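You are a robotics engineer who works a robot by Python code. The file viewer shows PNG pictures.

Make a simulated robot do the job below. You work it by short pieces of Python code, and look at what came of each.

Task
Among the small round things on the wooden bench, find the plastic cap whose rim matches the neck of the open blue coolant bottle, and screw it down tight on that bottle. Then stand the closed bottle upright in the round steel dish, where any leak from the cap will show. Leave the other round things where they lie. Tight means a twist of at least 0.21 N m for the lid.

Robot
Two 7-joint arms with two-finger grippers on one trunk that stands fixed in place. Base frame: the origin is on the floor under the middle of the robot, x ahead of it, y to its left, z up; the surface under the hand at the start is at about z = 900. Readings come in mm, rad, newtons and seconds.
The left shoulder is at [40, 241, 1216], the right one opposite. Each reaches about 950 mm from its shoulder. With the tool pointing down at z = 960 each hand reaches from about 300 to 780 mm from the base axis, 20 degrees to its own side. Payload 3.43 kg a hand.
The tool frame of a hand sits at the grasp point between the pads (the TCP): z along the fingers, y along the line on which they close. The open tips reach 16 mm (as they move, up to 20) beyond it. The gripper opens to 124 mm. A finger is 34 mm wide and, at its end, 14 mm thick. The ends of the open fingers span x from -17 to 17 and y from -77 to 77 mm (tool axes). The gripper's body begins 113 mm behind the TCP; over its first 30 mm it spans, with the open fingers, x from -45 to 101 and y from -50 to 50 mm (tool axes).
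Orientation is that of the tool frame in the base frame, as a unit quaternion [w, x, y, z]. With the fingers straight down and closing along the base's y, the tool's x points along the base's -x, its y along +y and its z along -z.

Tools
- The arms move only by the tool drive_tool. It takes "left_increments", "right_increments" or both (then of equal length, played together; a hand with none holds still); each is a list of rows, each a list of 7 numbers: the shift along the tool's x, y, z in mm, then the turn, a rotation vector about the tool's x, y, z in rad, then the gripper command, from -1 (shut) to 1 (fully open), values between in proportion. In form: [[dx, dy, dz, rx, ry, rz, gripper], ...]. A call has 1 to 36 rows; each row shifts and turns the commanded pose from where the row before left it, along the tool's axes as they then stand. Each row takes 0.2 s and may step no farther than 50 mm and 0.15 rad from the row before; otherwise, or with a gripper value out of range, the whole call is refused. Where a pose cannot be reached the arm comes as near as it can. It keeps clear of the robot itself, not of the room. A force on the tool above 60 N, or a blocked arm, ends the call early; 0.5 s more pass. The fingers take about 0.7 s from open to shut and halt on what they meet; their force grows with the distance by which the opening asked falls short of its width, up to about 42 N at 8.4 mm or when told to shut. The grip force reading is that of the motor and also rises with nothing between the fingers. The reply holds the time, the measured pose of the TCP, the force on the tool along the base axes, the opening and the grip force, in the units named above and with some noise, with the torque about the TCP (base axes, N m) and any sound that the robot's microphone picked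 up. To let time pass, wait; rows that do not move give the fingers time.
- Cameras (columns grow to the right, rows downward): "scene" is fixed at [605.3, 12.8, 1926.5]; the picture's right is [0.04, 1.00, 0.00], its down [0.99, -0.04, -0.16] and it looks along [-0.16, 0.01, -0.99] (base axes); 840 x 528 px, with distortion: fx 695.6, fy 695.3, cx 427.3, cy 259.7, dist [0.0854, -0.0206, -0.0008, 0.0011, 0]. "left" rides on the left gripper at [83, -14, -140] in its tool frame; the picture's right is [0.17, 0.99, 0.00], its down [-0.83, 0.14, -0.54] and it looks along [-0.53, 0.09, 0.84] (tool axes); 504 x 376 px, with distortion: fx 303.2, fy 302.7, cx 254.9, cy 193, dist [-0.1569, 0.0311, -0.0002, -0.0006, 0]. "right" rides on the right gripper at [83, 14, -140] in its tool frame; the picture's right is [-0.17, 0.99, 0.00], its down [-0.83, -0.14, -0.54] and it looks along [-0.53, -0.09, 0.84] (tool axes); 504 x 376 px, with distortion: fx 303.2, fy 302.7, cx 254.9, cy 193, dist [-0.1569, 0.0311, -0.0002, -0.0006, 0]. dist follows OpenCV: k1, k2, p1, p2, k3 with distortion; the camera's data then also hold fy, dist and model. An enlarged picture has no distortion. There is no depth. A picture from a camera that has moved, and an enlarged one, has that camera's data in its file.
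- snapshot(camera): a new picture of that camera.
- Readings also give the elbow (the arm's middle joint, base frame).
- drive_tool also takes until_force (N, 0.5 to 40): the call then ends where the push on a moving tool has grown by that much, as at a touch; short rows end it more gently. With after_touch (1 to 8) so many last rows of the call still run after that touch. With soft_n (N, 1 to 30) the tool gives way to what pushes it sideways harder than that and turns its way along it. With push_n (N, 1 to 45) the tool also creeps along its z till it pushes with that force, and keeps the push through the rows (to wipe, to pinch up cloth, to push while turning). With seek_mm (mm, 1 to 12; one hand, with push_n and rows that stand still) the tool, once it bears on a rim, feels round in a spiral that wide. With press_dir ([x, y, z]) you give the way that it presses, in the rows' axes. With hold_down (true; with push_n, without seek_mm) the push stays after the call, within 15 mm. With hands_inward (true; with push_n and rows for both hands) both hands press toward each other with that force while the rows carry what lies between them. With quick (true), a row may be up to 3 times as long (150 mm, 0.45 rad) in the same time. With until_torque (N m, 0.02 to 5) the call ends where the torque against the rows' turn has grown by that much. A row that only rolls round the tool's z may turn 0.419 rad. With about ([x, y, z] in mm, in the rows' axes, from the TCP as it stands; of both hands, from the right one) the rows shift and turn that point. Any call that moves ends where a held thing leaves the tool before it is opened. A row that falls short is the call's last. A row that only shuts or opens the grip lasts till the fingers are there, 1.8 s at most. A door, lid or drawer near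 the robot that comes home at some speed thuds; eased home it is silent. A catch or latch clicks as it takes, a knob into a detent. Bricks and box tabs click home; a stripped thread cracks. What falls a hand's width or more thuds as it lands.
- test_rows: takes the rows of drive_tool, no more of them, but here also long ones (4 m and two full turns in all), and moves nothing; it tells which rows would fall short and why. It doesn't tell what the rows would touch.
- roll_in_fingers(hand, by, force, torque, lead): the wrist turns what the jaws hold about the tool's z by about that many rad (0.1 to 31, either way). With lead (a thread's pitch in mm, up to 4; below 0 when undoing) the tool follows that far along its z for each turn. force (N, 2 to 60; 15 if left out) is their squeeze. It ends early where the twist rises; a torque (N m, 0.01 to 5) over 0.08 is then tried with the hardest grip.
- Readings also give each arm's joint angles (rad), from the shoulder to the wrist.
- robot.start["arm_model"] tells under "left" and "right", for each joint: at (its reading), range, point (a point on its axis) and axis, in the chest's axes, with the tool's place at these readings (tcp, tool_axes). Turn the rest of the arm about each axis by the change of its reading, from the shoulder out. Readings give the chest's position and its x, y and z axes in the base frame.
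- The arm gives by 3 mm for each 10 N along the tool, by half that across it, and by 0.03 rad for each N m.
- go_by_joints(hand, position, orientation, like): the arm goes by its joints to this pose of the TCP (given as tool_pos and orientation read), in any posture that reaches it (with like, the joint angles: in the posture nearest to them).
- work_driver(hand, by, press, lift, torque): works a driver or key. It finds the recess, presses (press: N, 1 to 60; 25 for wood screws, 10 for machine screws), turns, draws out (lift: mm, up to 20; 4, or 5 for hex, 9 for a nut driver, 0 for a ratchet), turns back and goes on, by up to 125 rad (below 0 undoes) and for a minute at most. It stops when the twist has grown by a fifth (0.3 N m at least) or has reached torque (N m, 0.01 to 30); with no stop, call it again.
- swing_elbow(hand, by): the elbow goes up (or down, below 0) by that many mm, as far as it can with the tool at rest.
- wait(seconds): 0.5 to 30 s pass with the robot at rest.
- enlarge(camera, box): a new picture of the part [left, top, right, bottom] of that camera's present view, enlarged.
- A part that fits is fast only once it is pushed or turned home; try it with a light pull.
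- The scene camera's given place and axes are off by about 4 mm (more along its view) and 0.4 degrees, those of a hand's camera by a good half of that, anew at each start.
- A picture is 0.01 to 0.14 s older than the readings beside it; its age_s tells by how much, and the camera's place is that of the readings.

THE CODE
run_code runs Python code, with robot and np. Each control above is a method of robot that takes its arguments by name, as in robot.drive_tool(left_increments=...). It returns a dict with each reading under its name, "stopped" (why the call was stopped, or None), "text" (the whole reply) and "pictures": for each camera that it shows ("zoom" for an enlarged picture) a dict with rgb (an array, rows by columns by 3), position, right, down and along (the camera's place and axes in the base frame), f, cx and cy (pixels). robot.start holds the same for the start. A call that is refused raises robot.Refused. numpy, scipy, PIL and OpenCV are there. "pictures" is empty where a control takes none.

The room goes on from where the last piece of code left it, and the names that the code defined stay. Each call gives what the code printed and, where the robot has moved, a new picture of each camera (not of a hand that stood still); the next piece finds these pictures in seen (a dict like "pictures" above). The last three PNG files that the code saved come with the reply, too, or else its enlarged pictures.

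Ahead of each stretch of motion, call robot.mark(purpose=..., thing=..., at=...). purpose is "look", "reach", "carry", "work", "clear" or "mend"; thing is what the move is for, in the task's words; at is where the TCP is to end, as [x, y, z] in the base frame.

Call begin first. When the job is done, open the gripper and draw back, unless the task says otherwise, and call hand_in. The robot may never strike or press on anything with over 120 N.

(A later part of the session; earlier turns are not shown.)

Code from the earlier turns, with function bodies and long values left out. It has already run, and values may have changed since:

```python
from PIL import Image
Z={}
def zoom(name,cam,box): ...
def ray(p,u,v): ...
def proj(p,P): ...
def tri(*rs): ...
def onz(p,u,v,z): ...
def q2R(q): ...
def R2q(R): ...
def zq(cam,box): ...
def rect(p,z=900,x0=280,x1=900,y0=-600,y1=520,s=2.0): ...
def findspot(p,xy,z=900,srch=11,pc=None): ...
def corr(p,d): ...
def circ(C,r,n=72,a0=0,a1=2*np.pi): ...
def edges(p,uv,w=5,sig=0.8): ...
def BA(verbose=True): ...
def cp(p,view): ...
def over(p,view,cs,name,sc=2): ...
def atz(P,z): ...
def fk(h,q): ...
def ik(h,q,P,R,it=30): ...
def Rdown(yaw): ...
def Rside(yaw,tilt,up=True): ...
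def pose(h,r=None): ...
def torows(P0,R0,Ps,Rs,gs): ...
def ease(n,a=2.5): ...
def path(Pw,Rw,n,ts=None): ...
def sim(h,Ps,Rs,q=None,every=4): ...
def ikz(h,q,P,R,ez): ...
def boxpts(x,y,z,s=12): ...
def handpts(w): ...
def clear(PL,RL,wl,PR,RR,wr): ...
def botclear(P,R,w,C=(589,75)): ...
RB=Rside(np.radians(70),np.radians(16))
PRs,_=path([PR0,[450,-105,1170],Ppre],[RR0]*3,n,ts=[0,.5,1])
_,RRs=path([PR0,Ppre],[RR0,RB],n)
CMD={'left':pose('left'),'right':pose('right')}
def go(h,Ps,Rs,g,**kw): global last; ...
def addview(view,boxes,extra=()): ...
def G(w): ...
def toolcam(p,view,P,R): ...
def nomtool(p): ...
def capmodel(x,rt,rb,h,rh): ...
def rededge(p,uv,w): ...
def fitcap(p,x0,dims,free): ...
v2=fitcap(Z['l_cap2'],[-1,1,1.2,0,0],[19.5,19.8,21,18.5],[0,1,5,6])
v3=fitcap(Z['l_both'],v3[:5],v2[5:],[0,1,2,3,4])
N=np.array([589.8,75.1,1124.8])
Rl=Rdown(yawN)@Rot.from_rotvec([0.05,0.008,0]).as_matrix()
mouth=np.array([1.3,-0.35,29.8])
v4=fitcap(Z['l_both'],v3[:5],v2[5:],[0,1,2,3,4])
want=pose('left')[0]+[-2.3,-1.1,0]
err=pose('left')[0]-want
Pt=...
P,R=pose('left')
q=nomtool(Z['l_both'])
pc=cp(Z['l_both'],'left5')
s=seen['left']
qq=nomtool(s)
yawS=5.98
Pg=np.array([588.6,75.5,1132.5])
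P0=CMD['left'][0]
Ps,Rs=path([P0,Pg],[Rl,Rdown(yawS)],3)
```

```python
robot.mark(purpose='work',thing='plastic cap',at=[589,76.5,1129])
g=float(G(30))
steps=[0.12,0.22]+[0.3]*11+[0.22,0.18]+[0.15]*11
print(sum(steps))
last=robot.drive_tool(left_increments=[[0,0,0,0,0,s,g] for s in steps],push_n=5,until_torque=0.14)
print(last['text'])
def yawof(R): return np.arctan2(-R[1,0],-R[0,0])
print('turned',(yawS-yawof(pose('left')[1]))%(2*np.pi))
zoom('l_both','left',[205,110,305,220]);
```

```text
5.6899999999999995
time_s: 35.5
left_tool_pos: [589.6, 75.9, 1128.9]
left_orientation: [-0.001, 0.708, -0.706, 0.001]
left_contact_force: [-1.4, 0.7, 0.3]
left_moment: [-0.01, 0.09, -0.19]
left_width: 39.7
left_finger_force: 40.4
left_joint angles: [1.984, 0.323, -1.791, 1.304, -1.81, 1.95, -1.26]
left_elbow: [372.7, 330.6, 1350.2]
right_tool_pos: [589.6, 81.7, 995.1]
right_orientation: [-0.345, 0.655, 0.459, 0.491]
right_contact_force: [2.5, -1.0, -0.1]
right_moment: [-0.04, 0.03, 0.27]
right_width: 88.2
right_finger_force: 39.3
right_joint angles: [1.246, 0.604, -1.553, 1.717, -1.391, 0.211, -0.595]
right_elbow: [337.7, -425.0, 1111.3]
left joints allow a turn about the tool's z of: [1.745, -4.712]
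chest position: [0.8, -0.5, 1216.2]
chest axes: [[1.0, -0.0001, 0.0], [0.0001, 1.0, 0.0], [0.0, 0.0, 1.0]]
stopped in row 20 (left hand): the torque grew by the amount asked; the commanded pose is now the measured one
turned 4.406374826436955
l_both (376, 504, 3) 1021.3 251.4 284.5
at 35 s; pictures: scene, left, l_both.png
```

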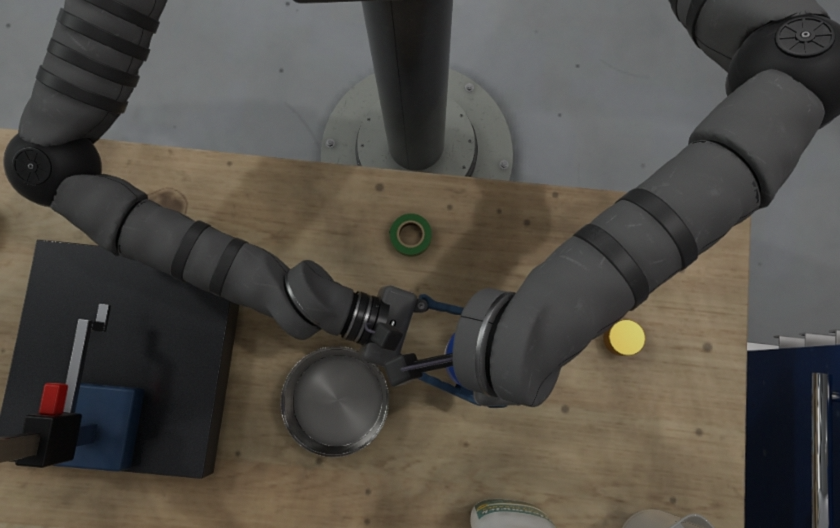

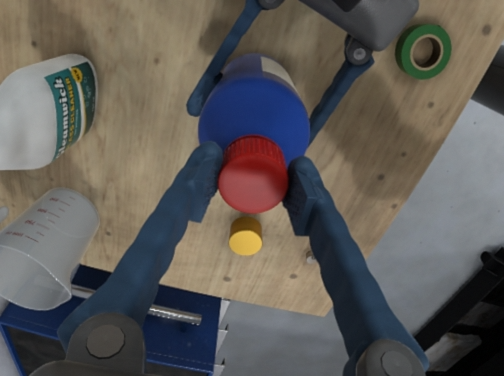

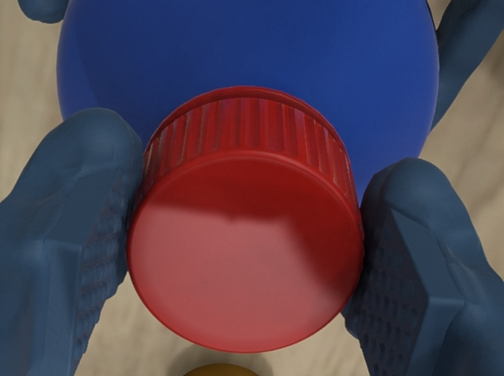

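```python
def brief():
    print(last['time_s'],'turned',round((yawS-yawof(pose('left')[1]))%(2*np.pi),3),last['left_tool_pos'],'F',last['left_contact_force'],'M',last['left_moment'],'MR',last['right_moment'],'FR',last['right_contact_force'],last['stopped'],[k for k in last if 'sound' in k or 'heard' in k])
last=robot.drive_tool(left_increments=[[0,0,0,0,0,0.015,g]]*3);brief();print(last['text'])
```

```text
36.4 turned 4.422 [590.1, 75.9, 1129.5] F [-1.2, -0.1, 1.1] M [0.02, 0.03, 0.2] MR [-0.02, 0.04, -0.21] FR [-1.8, 2.1, 1.2] None []
time_s: 36.4
left_tool_pos: [590.1, 75.9, 1129.5]
left_orientation: [0.0, -0.703, 0.712, 0.0]
left_contact_force: [-1.2, -0.1, 1.1]
left_moment: [0.02, 0.03, 0.2]
left_width: 39.7
left_finger_force: 40.8
left_joint angles: [1.984, 0.319, -1.792, 1.297, -1.808, 1.95, -1.281]
left_elbow: [369.3, 327.7, 1352.2]
right_tool_pos: [591.4, 82.0, 995.1]
right_orientation: [-0.342, 0.658, 0.454, 0.494]
right_contact_force: [-1.8, 2.1, 1.2]
right_moment: [-0.02, 0.04, -0.21]
right_width: 88.2
right_finger_force: 39.0
right_joint angles: [1.272, 0.604, -1.592, 1.723, -1.417, 0.176, -0.531]
right_elbow: [345.0, -425.1, 1121.5]
left joints allow a turn about the tool's z of: [1.745, -4.712]
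chest position: [0.5, -0.4, 1216.2]
chest axes: [[1.0, 0.0002, 0.0002], [-0.0002, 1.0, -0.0001], [-0.0002, 0.0001, 1.0]]
at 36 s; pictures: scene
```

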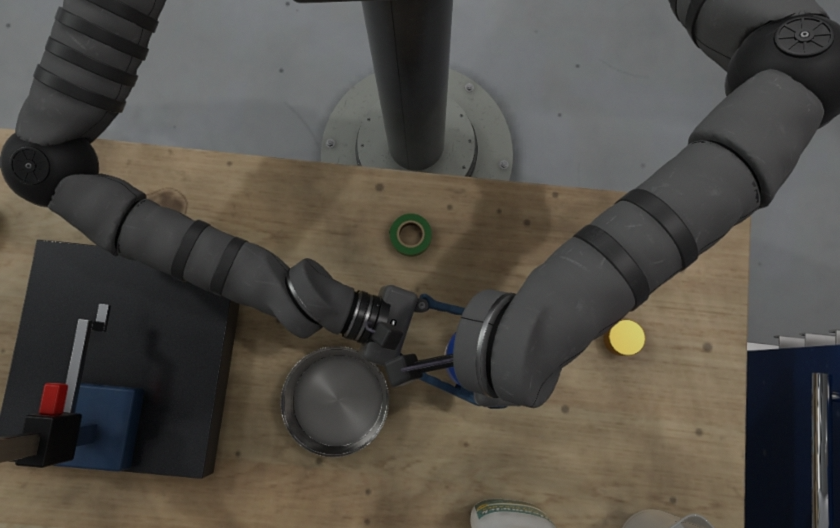

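```python
def tq(): return (last['left_moment'][2]-last['right_moment'][2])/2
last=robot.drive_tool(left_increments=[[0,0,0.1,0,0,0.015,g]]*3);brief()
for k in range(3):
    if tq()>=0.3: break
    last=robot.drive_tool(left_increments=[[0,0,0.05,0,0,0.02,g]]*3);brief()
print(last['text'])
```

```text
37.3 turned 4.473 [590.0, 75.9, 1129.5] F [1.1, -0.3, 3.2] M [0.0, 0.03, 0.26] MR [-0.04, 0.01, -0.27] FR [-2.4, 2.9, 1.5] None []
38.6 turned 4.53 [590.1, 75.9, 1129.4] F [1.2, -1.8, 2.3] M [0.02, 0.02, 0.24] MR [-0.02, 0.04, -0.37] FR [-3.0, 3.5, 2.3] None []
time_s: 38.6
left_tool_pos: [590.1, 75.9, 1129.4]
left_orientation: [0.001, -0.663, 0.748, -0.001]
left_contact_force: [1.2, -1.8, 2.3]
left_moment: [0.02, 0.02, 0.24]
left_width: 39.7
left_finger_force: 40.2
left_joint angles: [1.988, 0.319, -1.799, 1.299, -1.801, 1.943, -1.388]
left_elbow: [369.7, 324.9, 1353.2]
right_tool_pos: [591.5, 81.9, 995.1]
right_orientation: [-0.341, 0.658, 0.454, 0.494]
right_contact_force: [-3.0, 3.5, 2.3]
right_moment: [-0.02, 0.04, -0.37]
right_width: 88.2
right_finger_force: 39.4
right_joint angles: [1.279, 0.604, -1.602, 1.724, -1.424, 0.166, -0.513]
right_elbow: [345.5, -425.7, 1122.5]
left joints allow a turn about the tool's z of: [1.571, -4.887]
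chest position: [0.5, -0.4, 1216.2]
chest axes: [[1.0, 0.0, 0.0002], [0.0, 1.0, -0.0001], [-0.0002, 0.0001, 1.0]]
at 39 s; pictures: scene, left
```

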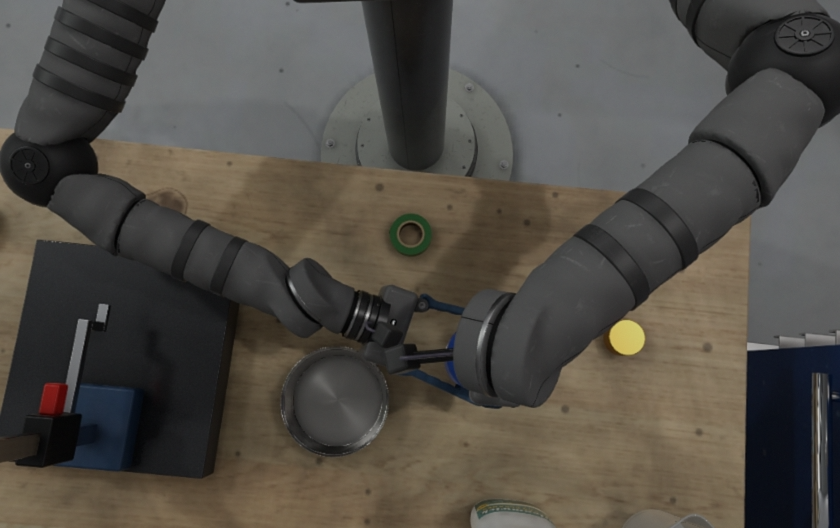

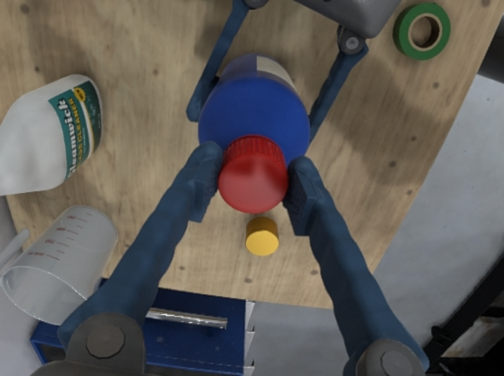

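```python
last=robot.drive_tool(left_increments=[[0,0,0.03,0,0,0.02,g]]*4);brief();print(last['text'])
zoom('l_both','left',[205,110,305,220])
v6=fitcap(Z['l_both'],[-1.2,-1.2,2.5,0,0],v2[5:],[0,1,2,3,4])
Image.fromarray(robot.snapshot(camera='right')['pictures']['right']['rgb']).save('r_now.png')
```

```text
39.9 turned 4.609 [590.8, 75.5, 1128.3] F [3.5, 0.6, 0.2] M [-0.02, -0.04, 0.4] MR [-0.04, -0.1, -0.46] FR [-5.1, 1.6, 1.5] None []
time_s: 39.9
left_tool_pos: [590.8, 75.5, 1128.3]
left_orientation: [0.002, -0.633, 0.774, -0.001]
left_contact_force: [3.5, 0.6, 0.2]
left_moment: [-0.02, -0.04, 0.4]
left_width: 39.7
left_finger_force: 40.1
left_joint angles: [1.991, 0.316, -1.803, 1.299, -1.796, 1.939, -1.463]
left_elbow: [369.6, 324.1, 1357.1]
right_tool_pos: [591.2, 82.1, 994.7]
right_orientation: [-0.342, 0.658, 0.454, 0.495]
right_contact_force: [-5.1, 1.6, 1.5]
right_moment: [-0.04, -0.1, -0.46]
right_width: 88.2
right_finger_force: 39.5
right_joint angles: [1.285, 0.606, -1.611, 1.726, -1.431, 0.154, -0.497]
right_elbow: [344.3, -424.0, 1124.4]
left joints allow a turn about the tool's z of: [1.396, -4.887]
chest position: [0.7, -0.4, 1216.2]
chest axes: [[1.0, 0.0, 0.0001], [0.0, 1.0, -0.0001], [-0.0001, 0.0001, 1.0]]
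l_both (376, 504, 3) 1021.3 251.4 284.5
[ 5.531 -2.301 -4.059 -0.028 -0.148 19.825 20.289 21.    18.5  ] rms 1.1270457978099242 sd [1.275 0.206 0.94  0.011 0.052]
at 40 s; pictures: scene, left, l_both.png, r_now.png
```

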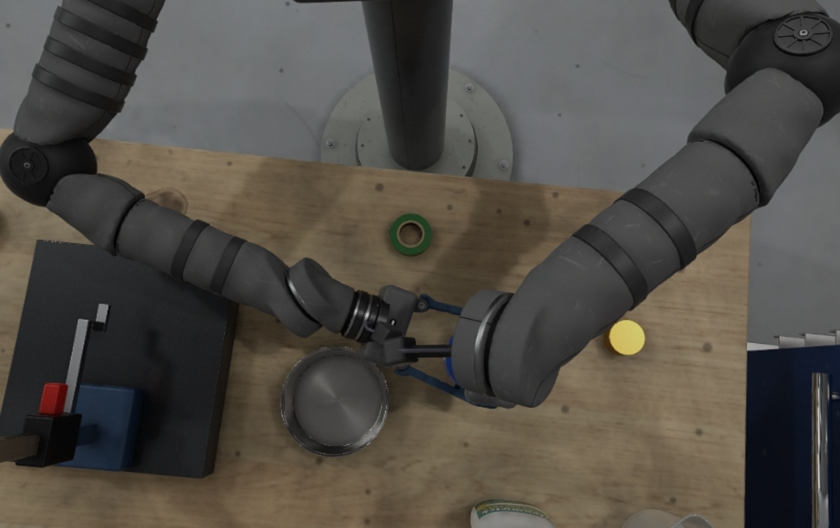

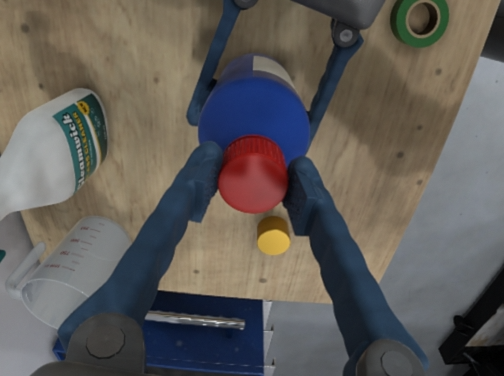

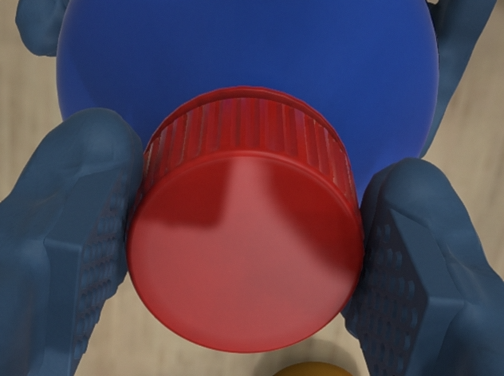

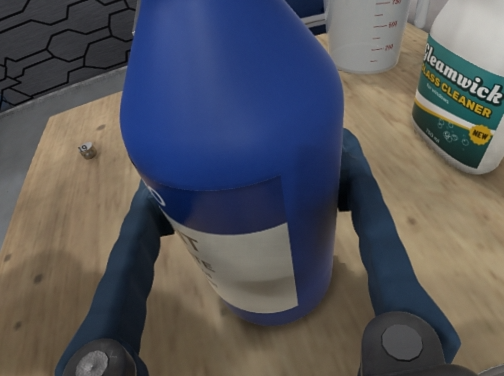

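```python
CMD['left']=pose('left');P0,R0=CMD['left']
Pe=np.array([470,230,1200.])
robot.mark(purpose='clear',thing='plastic cap',at=[470,230,1200])
Ps,Rs=path([P0,P0+[-2,3,42],Pe],[R0]*3,9,ts=[0,.27,1])
go('left',[P0,P0]+list(Ps),[R0,R0]+list(Rs),G([60,70,75,85,100,115,124,124,124,124,124]))
zoom('s_bot3','scene',[430,300,570,410])
zoom('l_bot4','left',[170,0,400,140])
Rc0=CMD['right'][1];P0=CMD['right'][0]
RD=Rside(np.radians(54),np.radians(16));hd=np.array([np.cos(np.radians(54)),np.sin(np.radians(54)),0])
DT=np.array([639.5,-122,1022.])+hd*6
PRs,_=path([P0,P0+[3,-10,48],P0+[14,-55,68],DT+[-8,30,41],DT+[0,0,18],DT],[RB]*6,16)
s=np.clip((P0[1]-PRs[:,1])/(P0[1]-DT[1]),0,1);RRs=[Rside(np.radians(70-16*a),np.radians(16)) for a in s]
sim('right',PRs,RRs,every=1)
print(robot.test_rows(right_increments=torows(*CMD['right'],list(PRs)+[DT-[0,0,25]],RRs+[RD],G(80)))['text'])
```

```text
Traceback (most recent call last):
  File "code31", line 6, in <module>
    go('left',[P0,P0]+list(Ps),[R0,R0]+list(Rs),G([60,70,75,85,100,115,124,124,124,124,124]))
    ~~^^^^^^^^^^^^^^^^^^^^^^^^^^^^^^^^^^^^^^^^^^^^^^^^^^^^^^^^^^^^^^^^^^^^^^^^^^^^^^^^^^^^^^^
  File "code12", line 6, in go
    last=robot.drive_tool(**{h+'_increments':rows},**kw)
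Refused: row 9 steps farther than a row can; nothing moved
at 40 s; pictures: scene
```

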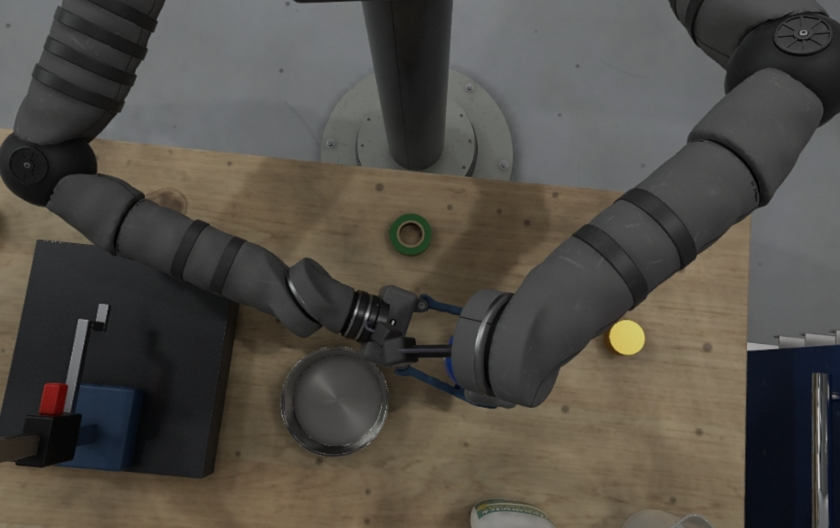

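```python
P0,R0=CMD['left'];Pe=np.array([490,210,1200.])
robot.mark(purpose='clear',thing='plastic cap',at=[490,210,1200])
Ps,Rs=path([P0,P0+[-2,3,42],Pe],[R0]*3,10,ts=[0,.27,1])
go('left',[P0,P0]+list(Ps),[R0,R0]+list(Rs),G([60,70,75,85,100,115,124,124,124,124,124,124]))
zoom('s_bot3','scene',[430,300,570,410])
Rc0=CMD['right'][1];P0=CMD['right'][0]
RD=Rside(np.radians(54),np.radians(16));hd=np.array([np.cos(np.radians(54)),np.sin(np.radians(54)),0])
DT=np.array([639.5,-122,1022.])+hd*6
PRs,_=path([P0,P0+[3,-10,48],P0+[14,-55,68],DT+[-8,30,41],DT+[0,0,18],DT],[RB]*6,16)
s=np.clip((P0[1]-PRs[:,1])/(P0[1]-DT[1]),0,1);RRs=[Rside(np.radians(70-16*a),np.radians(16)) for a in s]
sim('right',PRs,RRs,every=1)
print(robot.test_rows(right_increments=torows(*CMD['right'],list(PRs)+[DT-[0,0,25]],RRs+[RD],G(80)))['text'])
```

```text
time_s: 43.7
left_tool_pos: [489.2, 212.8, 1200.4]
left_orientation: [0.001, -0.629, 0.777, -0.002]
left_contact_force: [0.0, -0.9, 0.4]
left_moment: [0.01, -0.02, -0.02]
left_width: 123.5
left_finger_force: 0.2
left_joint angles: [2.238, 0.733, -1.836, 1.719, -1.777, 2.087, -1.538]
left_elbow: [275.1, 461.3, 1391.5]
right_tool_pos: [590.1, 82.0, 995.7]
right_orientation: [-0.343, 0.657, 0.457, 0.492]
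right_contact_force: [-0.2, -0.5, 0.3]
right_moment: [-0.12, 0.0, 0.0]
right_width: 88.2
right_finger_force: 39.2
right_joint angles: [1.262, 0.606, -1.576, 1.723, -1.407, 0.19, -0.555]
right_elbow: [343.0, -421.0, 1115.1]
left joints allow a turn about the tool's z of: [1.396, -4.887]
chest position: [0.8, -0.6, 1216.2]
chest axes: [[1.0, -0.0001, 0.0], [0.0001, 1.0, 0.0001], [0.0, -0.0001, 1.0]]
meas-cmd [-0.8  2.8  0.4] [-0.003  0.    -0.01 ]
s_bot3 (526, 840, 3) 3334.0 73.1 -192.5
0 [ 590.   82. 1000.] [ 1.26  0.61 -1.56  1.73 -1.4   0.2  -0.57] 0.0 [ 343. -425. 1118.]
1 [ 591.   80. 1014.] [ 1.3   0.62 -1.58  1.74 -1.41  0.2  -0.52] 0.0 [ 345. -428. 1132.]
2 [ 592.   76. 1034.] [ 1.36  0.63 -1.61  1.77 -1.43  0.19 -0.45] 0.0 [ 347. -433. 1149.]
3 [ 594.   68. 1047.] [ 1.4   0.65 -1.62  1.78 -1.44  0.19 -0.4 ] 0.0 [ 345. -439. 1161.]
4 [ 598.   51. 1058.] [ 1.43  0.69 -1.63  1.81 -1.45  0.19 -0.37] 0.0 [ 338. -451. 1170.]
5 [ 603.   29. 1063.] [ 1.44  0.74 -1.63  1.82 -1.45  0.19 -0.36] 0.0 [ 329. -465. 1175.]
6 [ 608.   10. 1063.] [ 1.43  0.78 -1.62  1.83 -1.44  0.19 -0.37] 0.0 [ 320. -476. 1175.]
7 [ 614.  -10. 1063.] [ 1.42  0.82 -1.61  1.84 -1.43  0.2  -0.39] 0.0 [ 310. -487. 1173.]
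8 [ 619.  -30. 1063.] [ 1.4   0.85 -1.59  1.84 -1.41  0.21 -0.42] 0.0 [ 300. -497. 1172.]
9 [ 625.  -50. 1063.] [ 1.39  0.89 -1.57  1.84 -1.39  0.22 -0.46] 0.0 [ 291. -506. 1170.]
10 [ 630.  -69. 1063.] [ 1.37  0.92 -1.54  1.84 -1.36  0.23 -0.49] 0.0 [ 281. -514. 1168.]
11 [ 635.  -87. 1063.] [ 1.35  0.95 -1.52  1.84 -1.34  0.24 -0.52] 0.0 [ 273. -521. 1166.]
12 [ 640. -107. 1054.] [ 1.31  0.98 -1.48  1.83 -1.31  0.25 -0.59] 0.0 [ 263. -528. 1158.]
13 [ 643. -117. 1038.] [ 1.24  0.98 -1.45  1.81 -1.27  0.25 -0.66] 0.0 [ 258. -529. 1146.]
14 [ 643. -117. 1027.] [ 1.21  0.98 -1.43  1.8  -1.25  0.24 -0.7 ] 0.0 [ 257. -528. 1138.]
15 [ 643. -117. 1022.] [ 1.19  0.97 -1.42  1.79 -1.24  0.24 -0.72] 0.0 [ 256. -527. 1134.]
every row is in reach
at 44 s; pictures: scene, left, s_bot3.png
```

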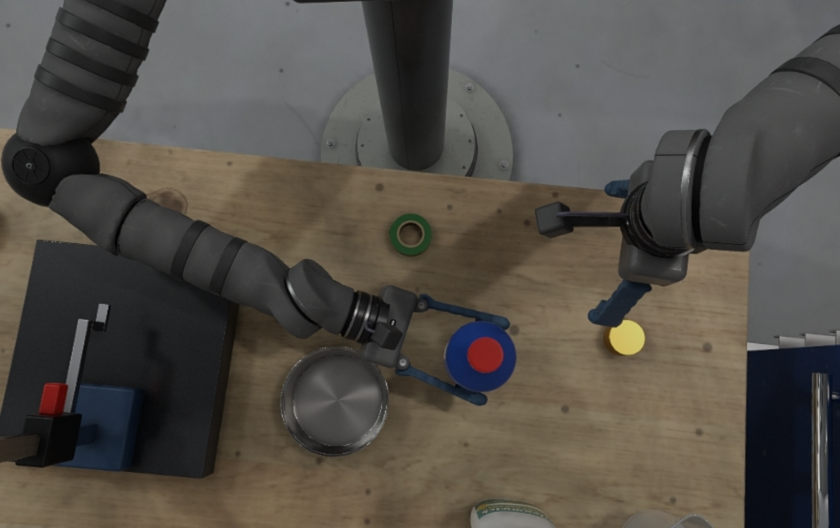

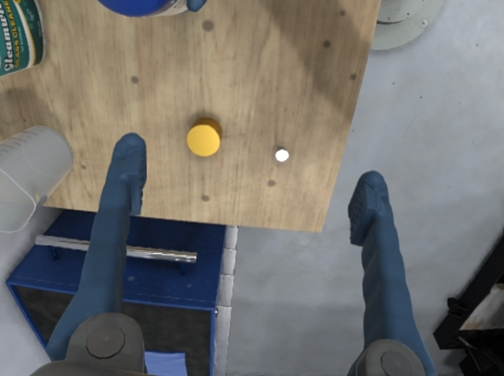

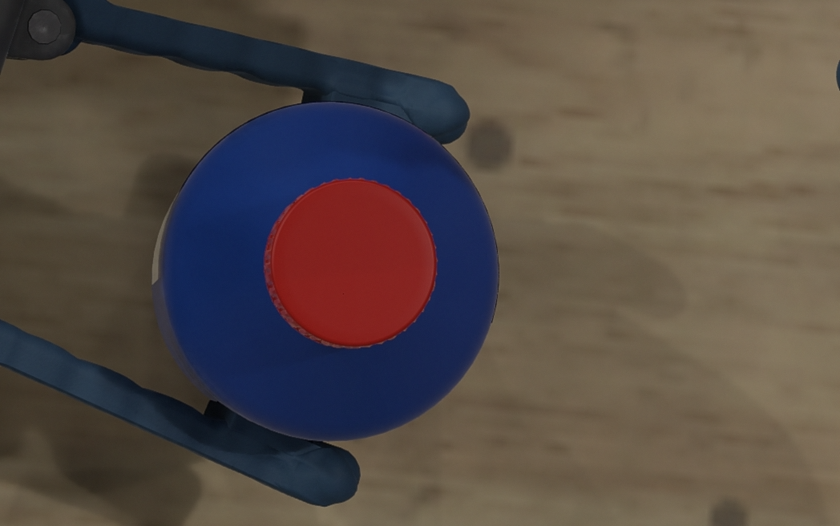

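```python
robot.mark(purpose='carry',thing='blue coolant bottle',at=[float(DT[0]),float(DT[1]),1005.])
go('right',PRs,RRs,G(80))
zoom('s_dish2','scene',[265,335,405,465]);
```

```text
time_s: 47.2
left_tool_pos: [489.6, 209.9, 1200.0]
left_orientation: [0.003, -0.63, 0.777, 0.001]
left_contact_force: [-0.3, -0.5, -1.0]
left_moment: [0.05, -0.02, -0.01]
left_width: 123.5
left_finger_force: 0.0
left_joint angles: [2.238, 0.731, -1.836, 1.717, -1.777, 2.089, -1.539]
left_elbow: [275.0, 463.2, 1391.3]
right_tool_pos: [644.0, -115.6, 1021.8]
right_orientation: [-0.272, 0.713, 0.361, 0.536]
right_contact_force: [-0.1, -0.3, -8.1]
right_moment: [0.06, 0.02, 0.02]
right_width: 88.2
right_finger_force: 39.8
right_joint angles: [1.203, 0.972, -1.431, 1.796, -1.279, 0.232, -0.668]
right_elbow: [258.9, -525.2, 1137.6]
right joints allow a turn about the tool's z of: [6.109, -2.443]
chest position: [1.2, -0.6, 1216.2]
chest axes: [[1.0, 0.0, -0.0003], [0.0, 1.0, 0.0], [0.0003, 0.0, 1.0]]
meas-cmd [ 0.973  1.546 -0.2  ] [-0.001  0.002 -0.004]
s_dish2 (526, 840, 3) 2833.5 794.3 -305.6
at 47 s; pictures: scene, right, s_dish2.png
```

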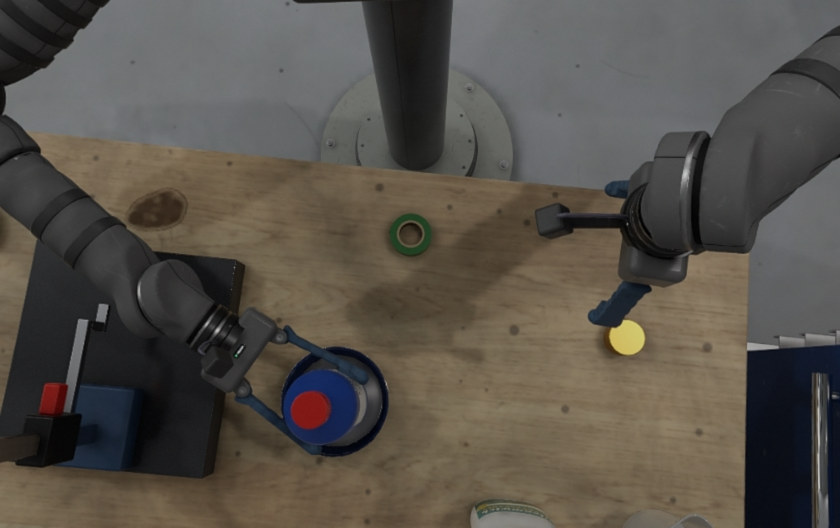

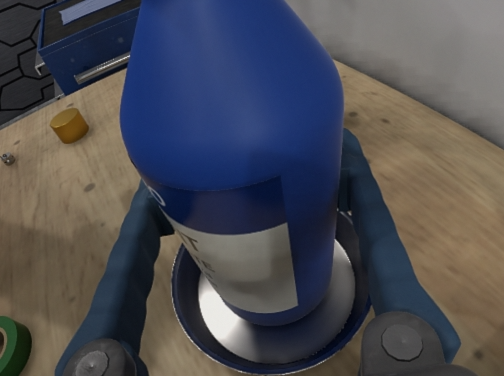

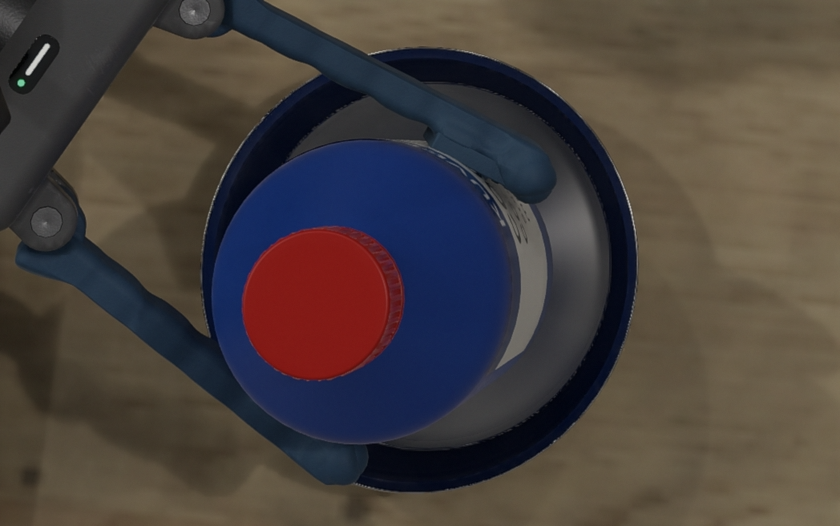

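```python
P0=CMD['right'][0]+[-0.5,-1,0]
go('right',[P0+[0,0,-z] for z in (3,7,10,12.5,15,17.5,20,22.5,25,27.5,30)],[RD]*11,G(80),until_force=7)
```

```text
time_s: 49.3
left_tool_pos: [489.4, 209.9, 1200.2]
left_orientation: [0.003, -0.629, 0.777, 0.0]
left_contact_force: [0.1, 0.4, -0.2]
left_moment: [0.02, -0.02, -0.04]
left_width: 123.5
left_finger_force: 0.1
left_joint angles: [2.238, 0.731, -1.836, 1.717, -1.777, 2.089, -1.539]
left_elbow: [275.0, 463.2, 1391.3]
right_tool_pos: [642.9, -117.9, 1009.3]
right_orientation: [-0.272, 0.713, 0.361, 0.536]
right_contact_force: [-0.3, -0.8, -3.2]
right_moment: [0.0, -0.06, -0.03]
right_width: 88.2
right_finger_force: 39.3
right_joint angles: [1.148, 0.967, -1.393, 1.782, -1.253, 0.241, -0.731]
right_elbow: [254.7, -524.8, 1123.0]
right joints allow a turn about the tool's z of: [6.109, -2.269]
chest position: [0.9, -0.5, 1216.2]
chest axes: [[1.0, 0.0, -0.0001], [0.0, 1.0, 0.0], [0.0001, 0.0, 1.0]]
stopped in row 8 (right hand): the force on the tool changed by as much as was asked; the commanded pose now lies on the row's line, as far along as the tool got
meas-cmd [ 0.373  0.246 17.3  ] [-0.001  0.002 -0.004]
at 49 s; pictures: scene, right
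```

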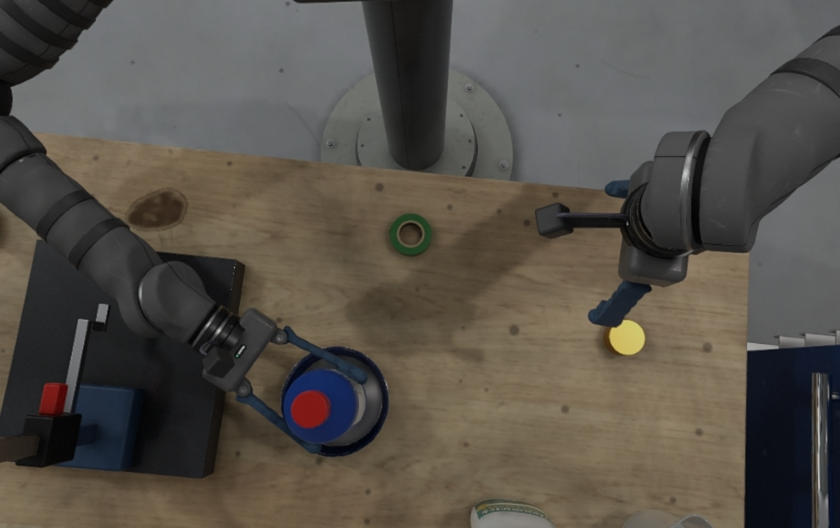

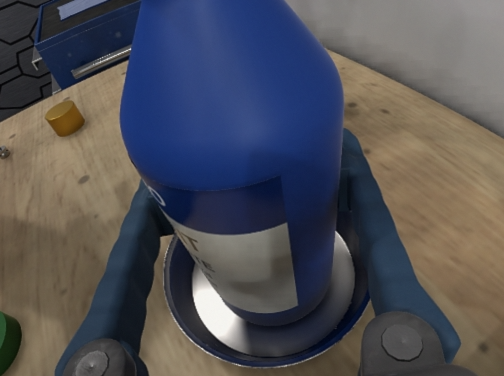

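```python
P0=np.array([CMD['right'][0][0],CMD['right'][0][1],1009.3]);CMD['right']=(P0,RD)
Pe=P0-hd*125+[0,0,105]
robot.mark(purpose='clear',thing='blue coolant bottle',at=[float(v) for v in Pe])
P1=P0-[0,0,0.5]
Ps,Rs=path([P1,Pe],[RD]*2,8)
go('right',[P1]*4+list(Ps),[RD]*4+list(Rs),G([88,100,124,124]+[124]*8))
zoom('s_end','scene',[265,335,405,465]);zoom('r_end','right',[130,0,390,200]);
Image.fromarray(np.abs(robot.snapshot(camera='scene')['pictures']['scene']['rgb'].astype(int)-robot.start['pictures']['scene']['rgb'].astype(int)).clip(0,85).astype(np.uint8)*3).save('diff.png')
```

```text
time_s: 53.2
left_tool_pos: [489.2, 210.0, 1200.2]
left_orientation: [0.003, -0.63, 0.777, 0.0]
left_contact_force: [-0.4, -0.6, -0.3]
left_moment: [0.02, 0.0, 0.02]
left_width: 123.5
left_finger_force: 0.2
left_joint angles: [2.238, 0.731, -1.836, 1.717, -1.777, 2.089, -1.539]
left_elbow: [275.0, 463.2, 1391.3]
right_tool_pos: [570.2, -217.2, 1117.1]
right_orientation: [-0.271, 0.714, 0.361, 0.536]
right_contact_force: [-0.5, -0.2, 0.8]
right_moment: [-0.02, -0.01, 0.0]
right_width: 123.9
right_finger_force: 0.1
right_joint angles: [1.166, 1.33, -1.199, 2.019, -1.079, 0.466, -0.859]
right_elbow: [152.7, -587.5, 1181.3]
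right joints allow a turn about the tool's z of: [4.887, -2.269]
chest position: [0.8, -0.5, 1216.2]
chest axes: [[1.0, 0.0, 0.0], [0.0, 1.0, 0.0], [0.0, 0.0, 1.0]]
meas-cmd [1.146 2.073 2.8  ] [-0.003  0.002 -0.006]
s_end (526, 840, 3) 2833.5 794.3 -305.6
r_end (376, 504, 3) 513.8 241.2 364.0
at 53 s; pictures: scene, right, s_end.png, r_end.png, diff.png
```

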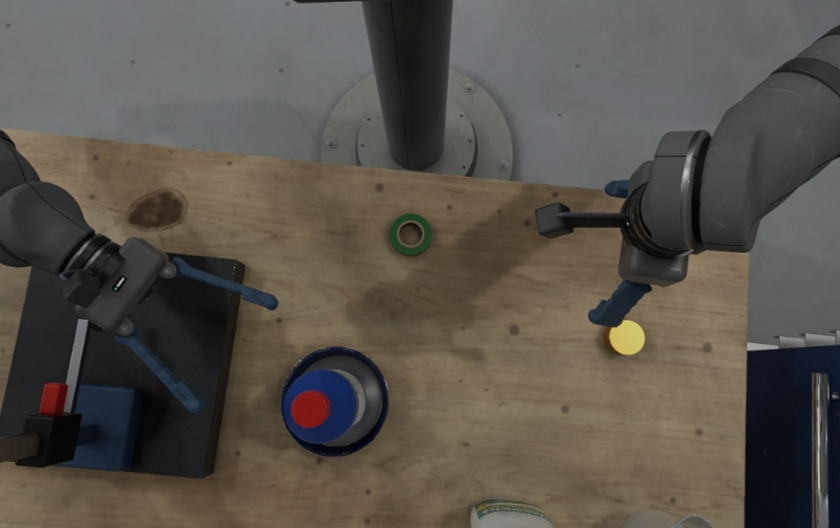

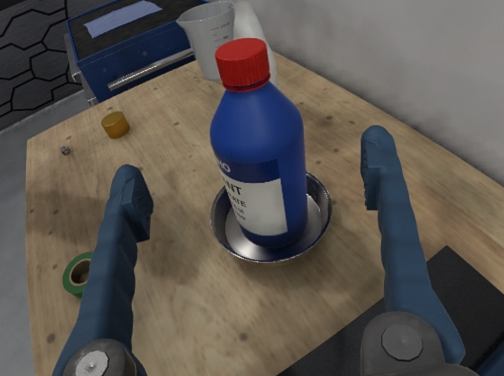

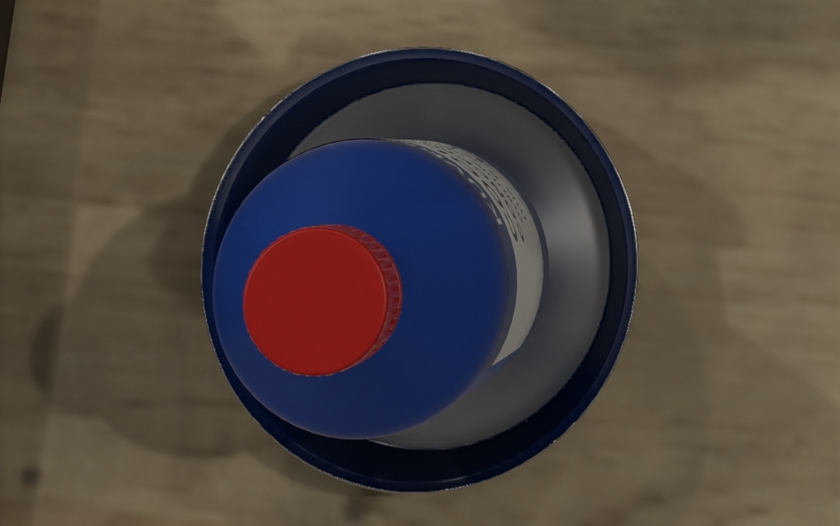

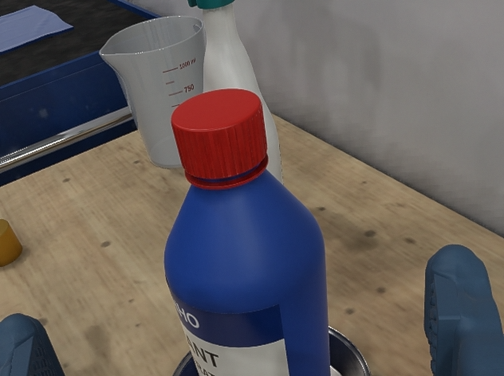

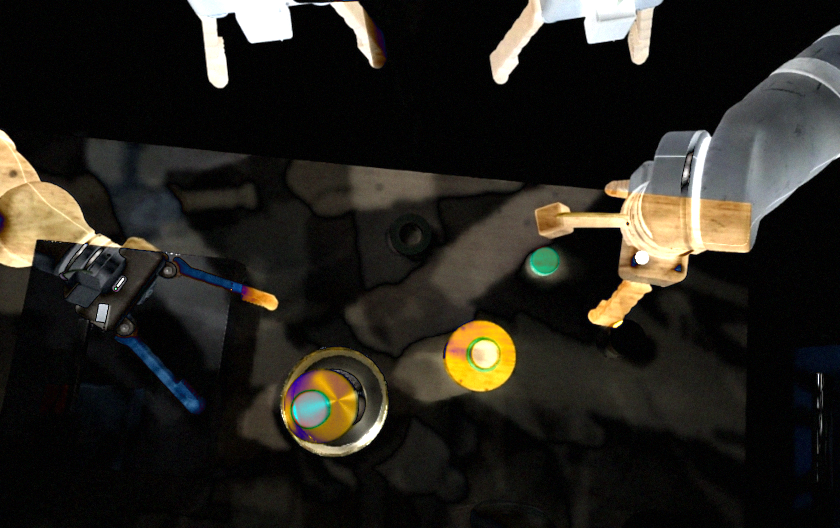

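```python
zoom('r_capend','right',[200,30,290,100])
T,e=tri(ray(cp(Z['s_end'],'scene'),315,301),ray(cp(Z['r_end'],'right9'),217,111));print('cap top',T,e,'above neck top',T[2]-13.5-1124.8)
over(Z['r_capend'],'right9',[(T,19.7),(T-[0,0,21],20),(T-[0,0,25],20)],'o1.png');
```

```text
r_capend (376, 504, 3) 1469.8 302.5 834.6
cap top [ 641.178 -124.712 1140.002] [0.6, 0.6] above neck top 1.7023244148563208
at 53 s; pictures: r_capend.png, o1.png
```

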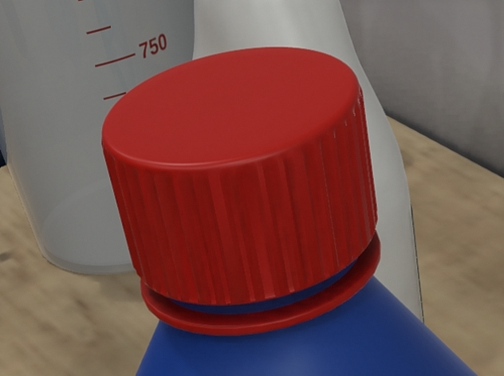

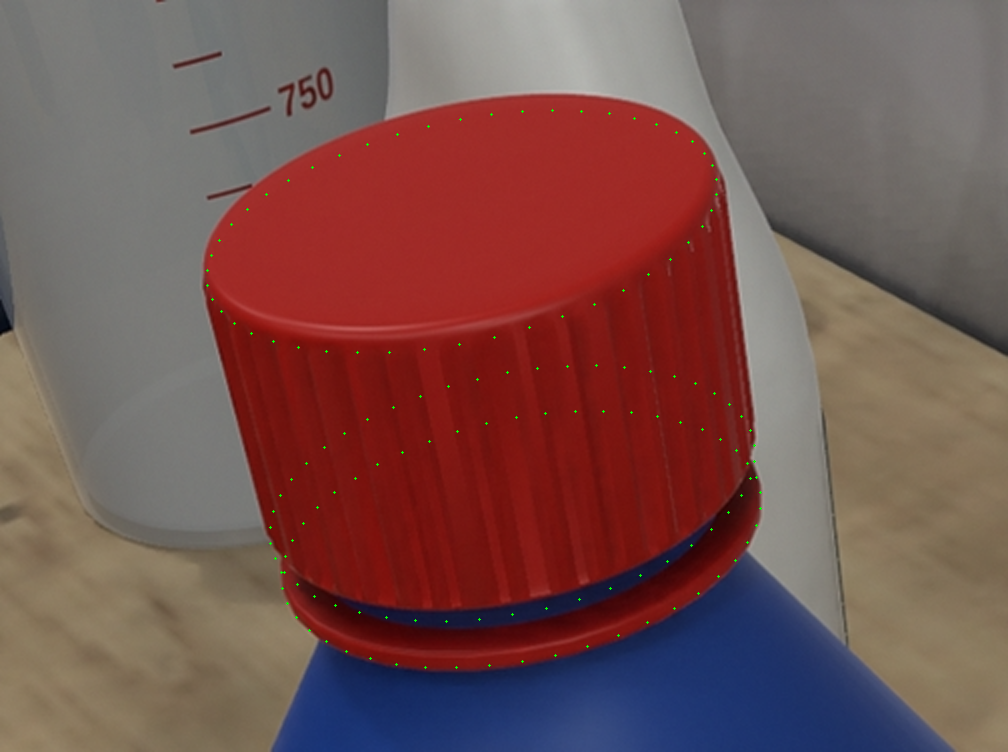

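Request:
hand_in()

```text
Handed in.
```

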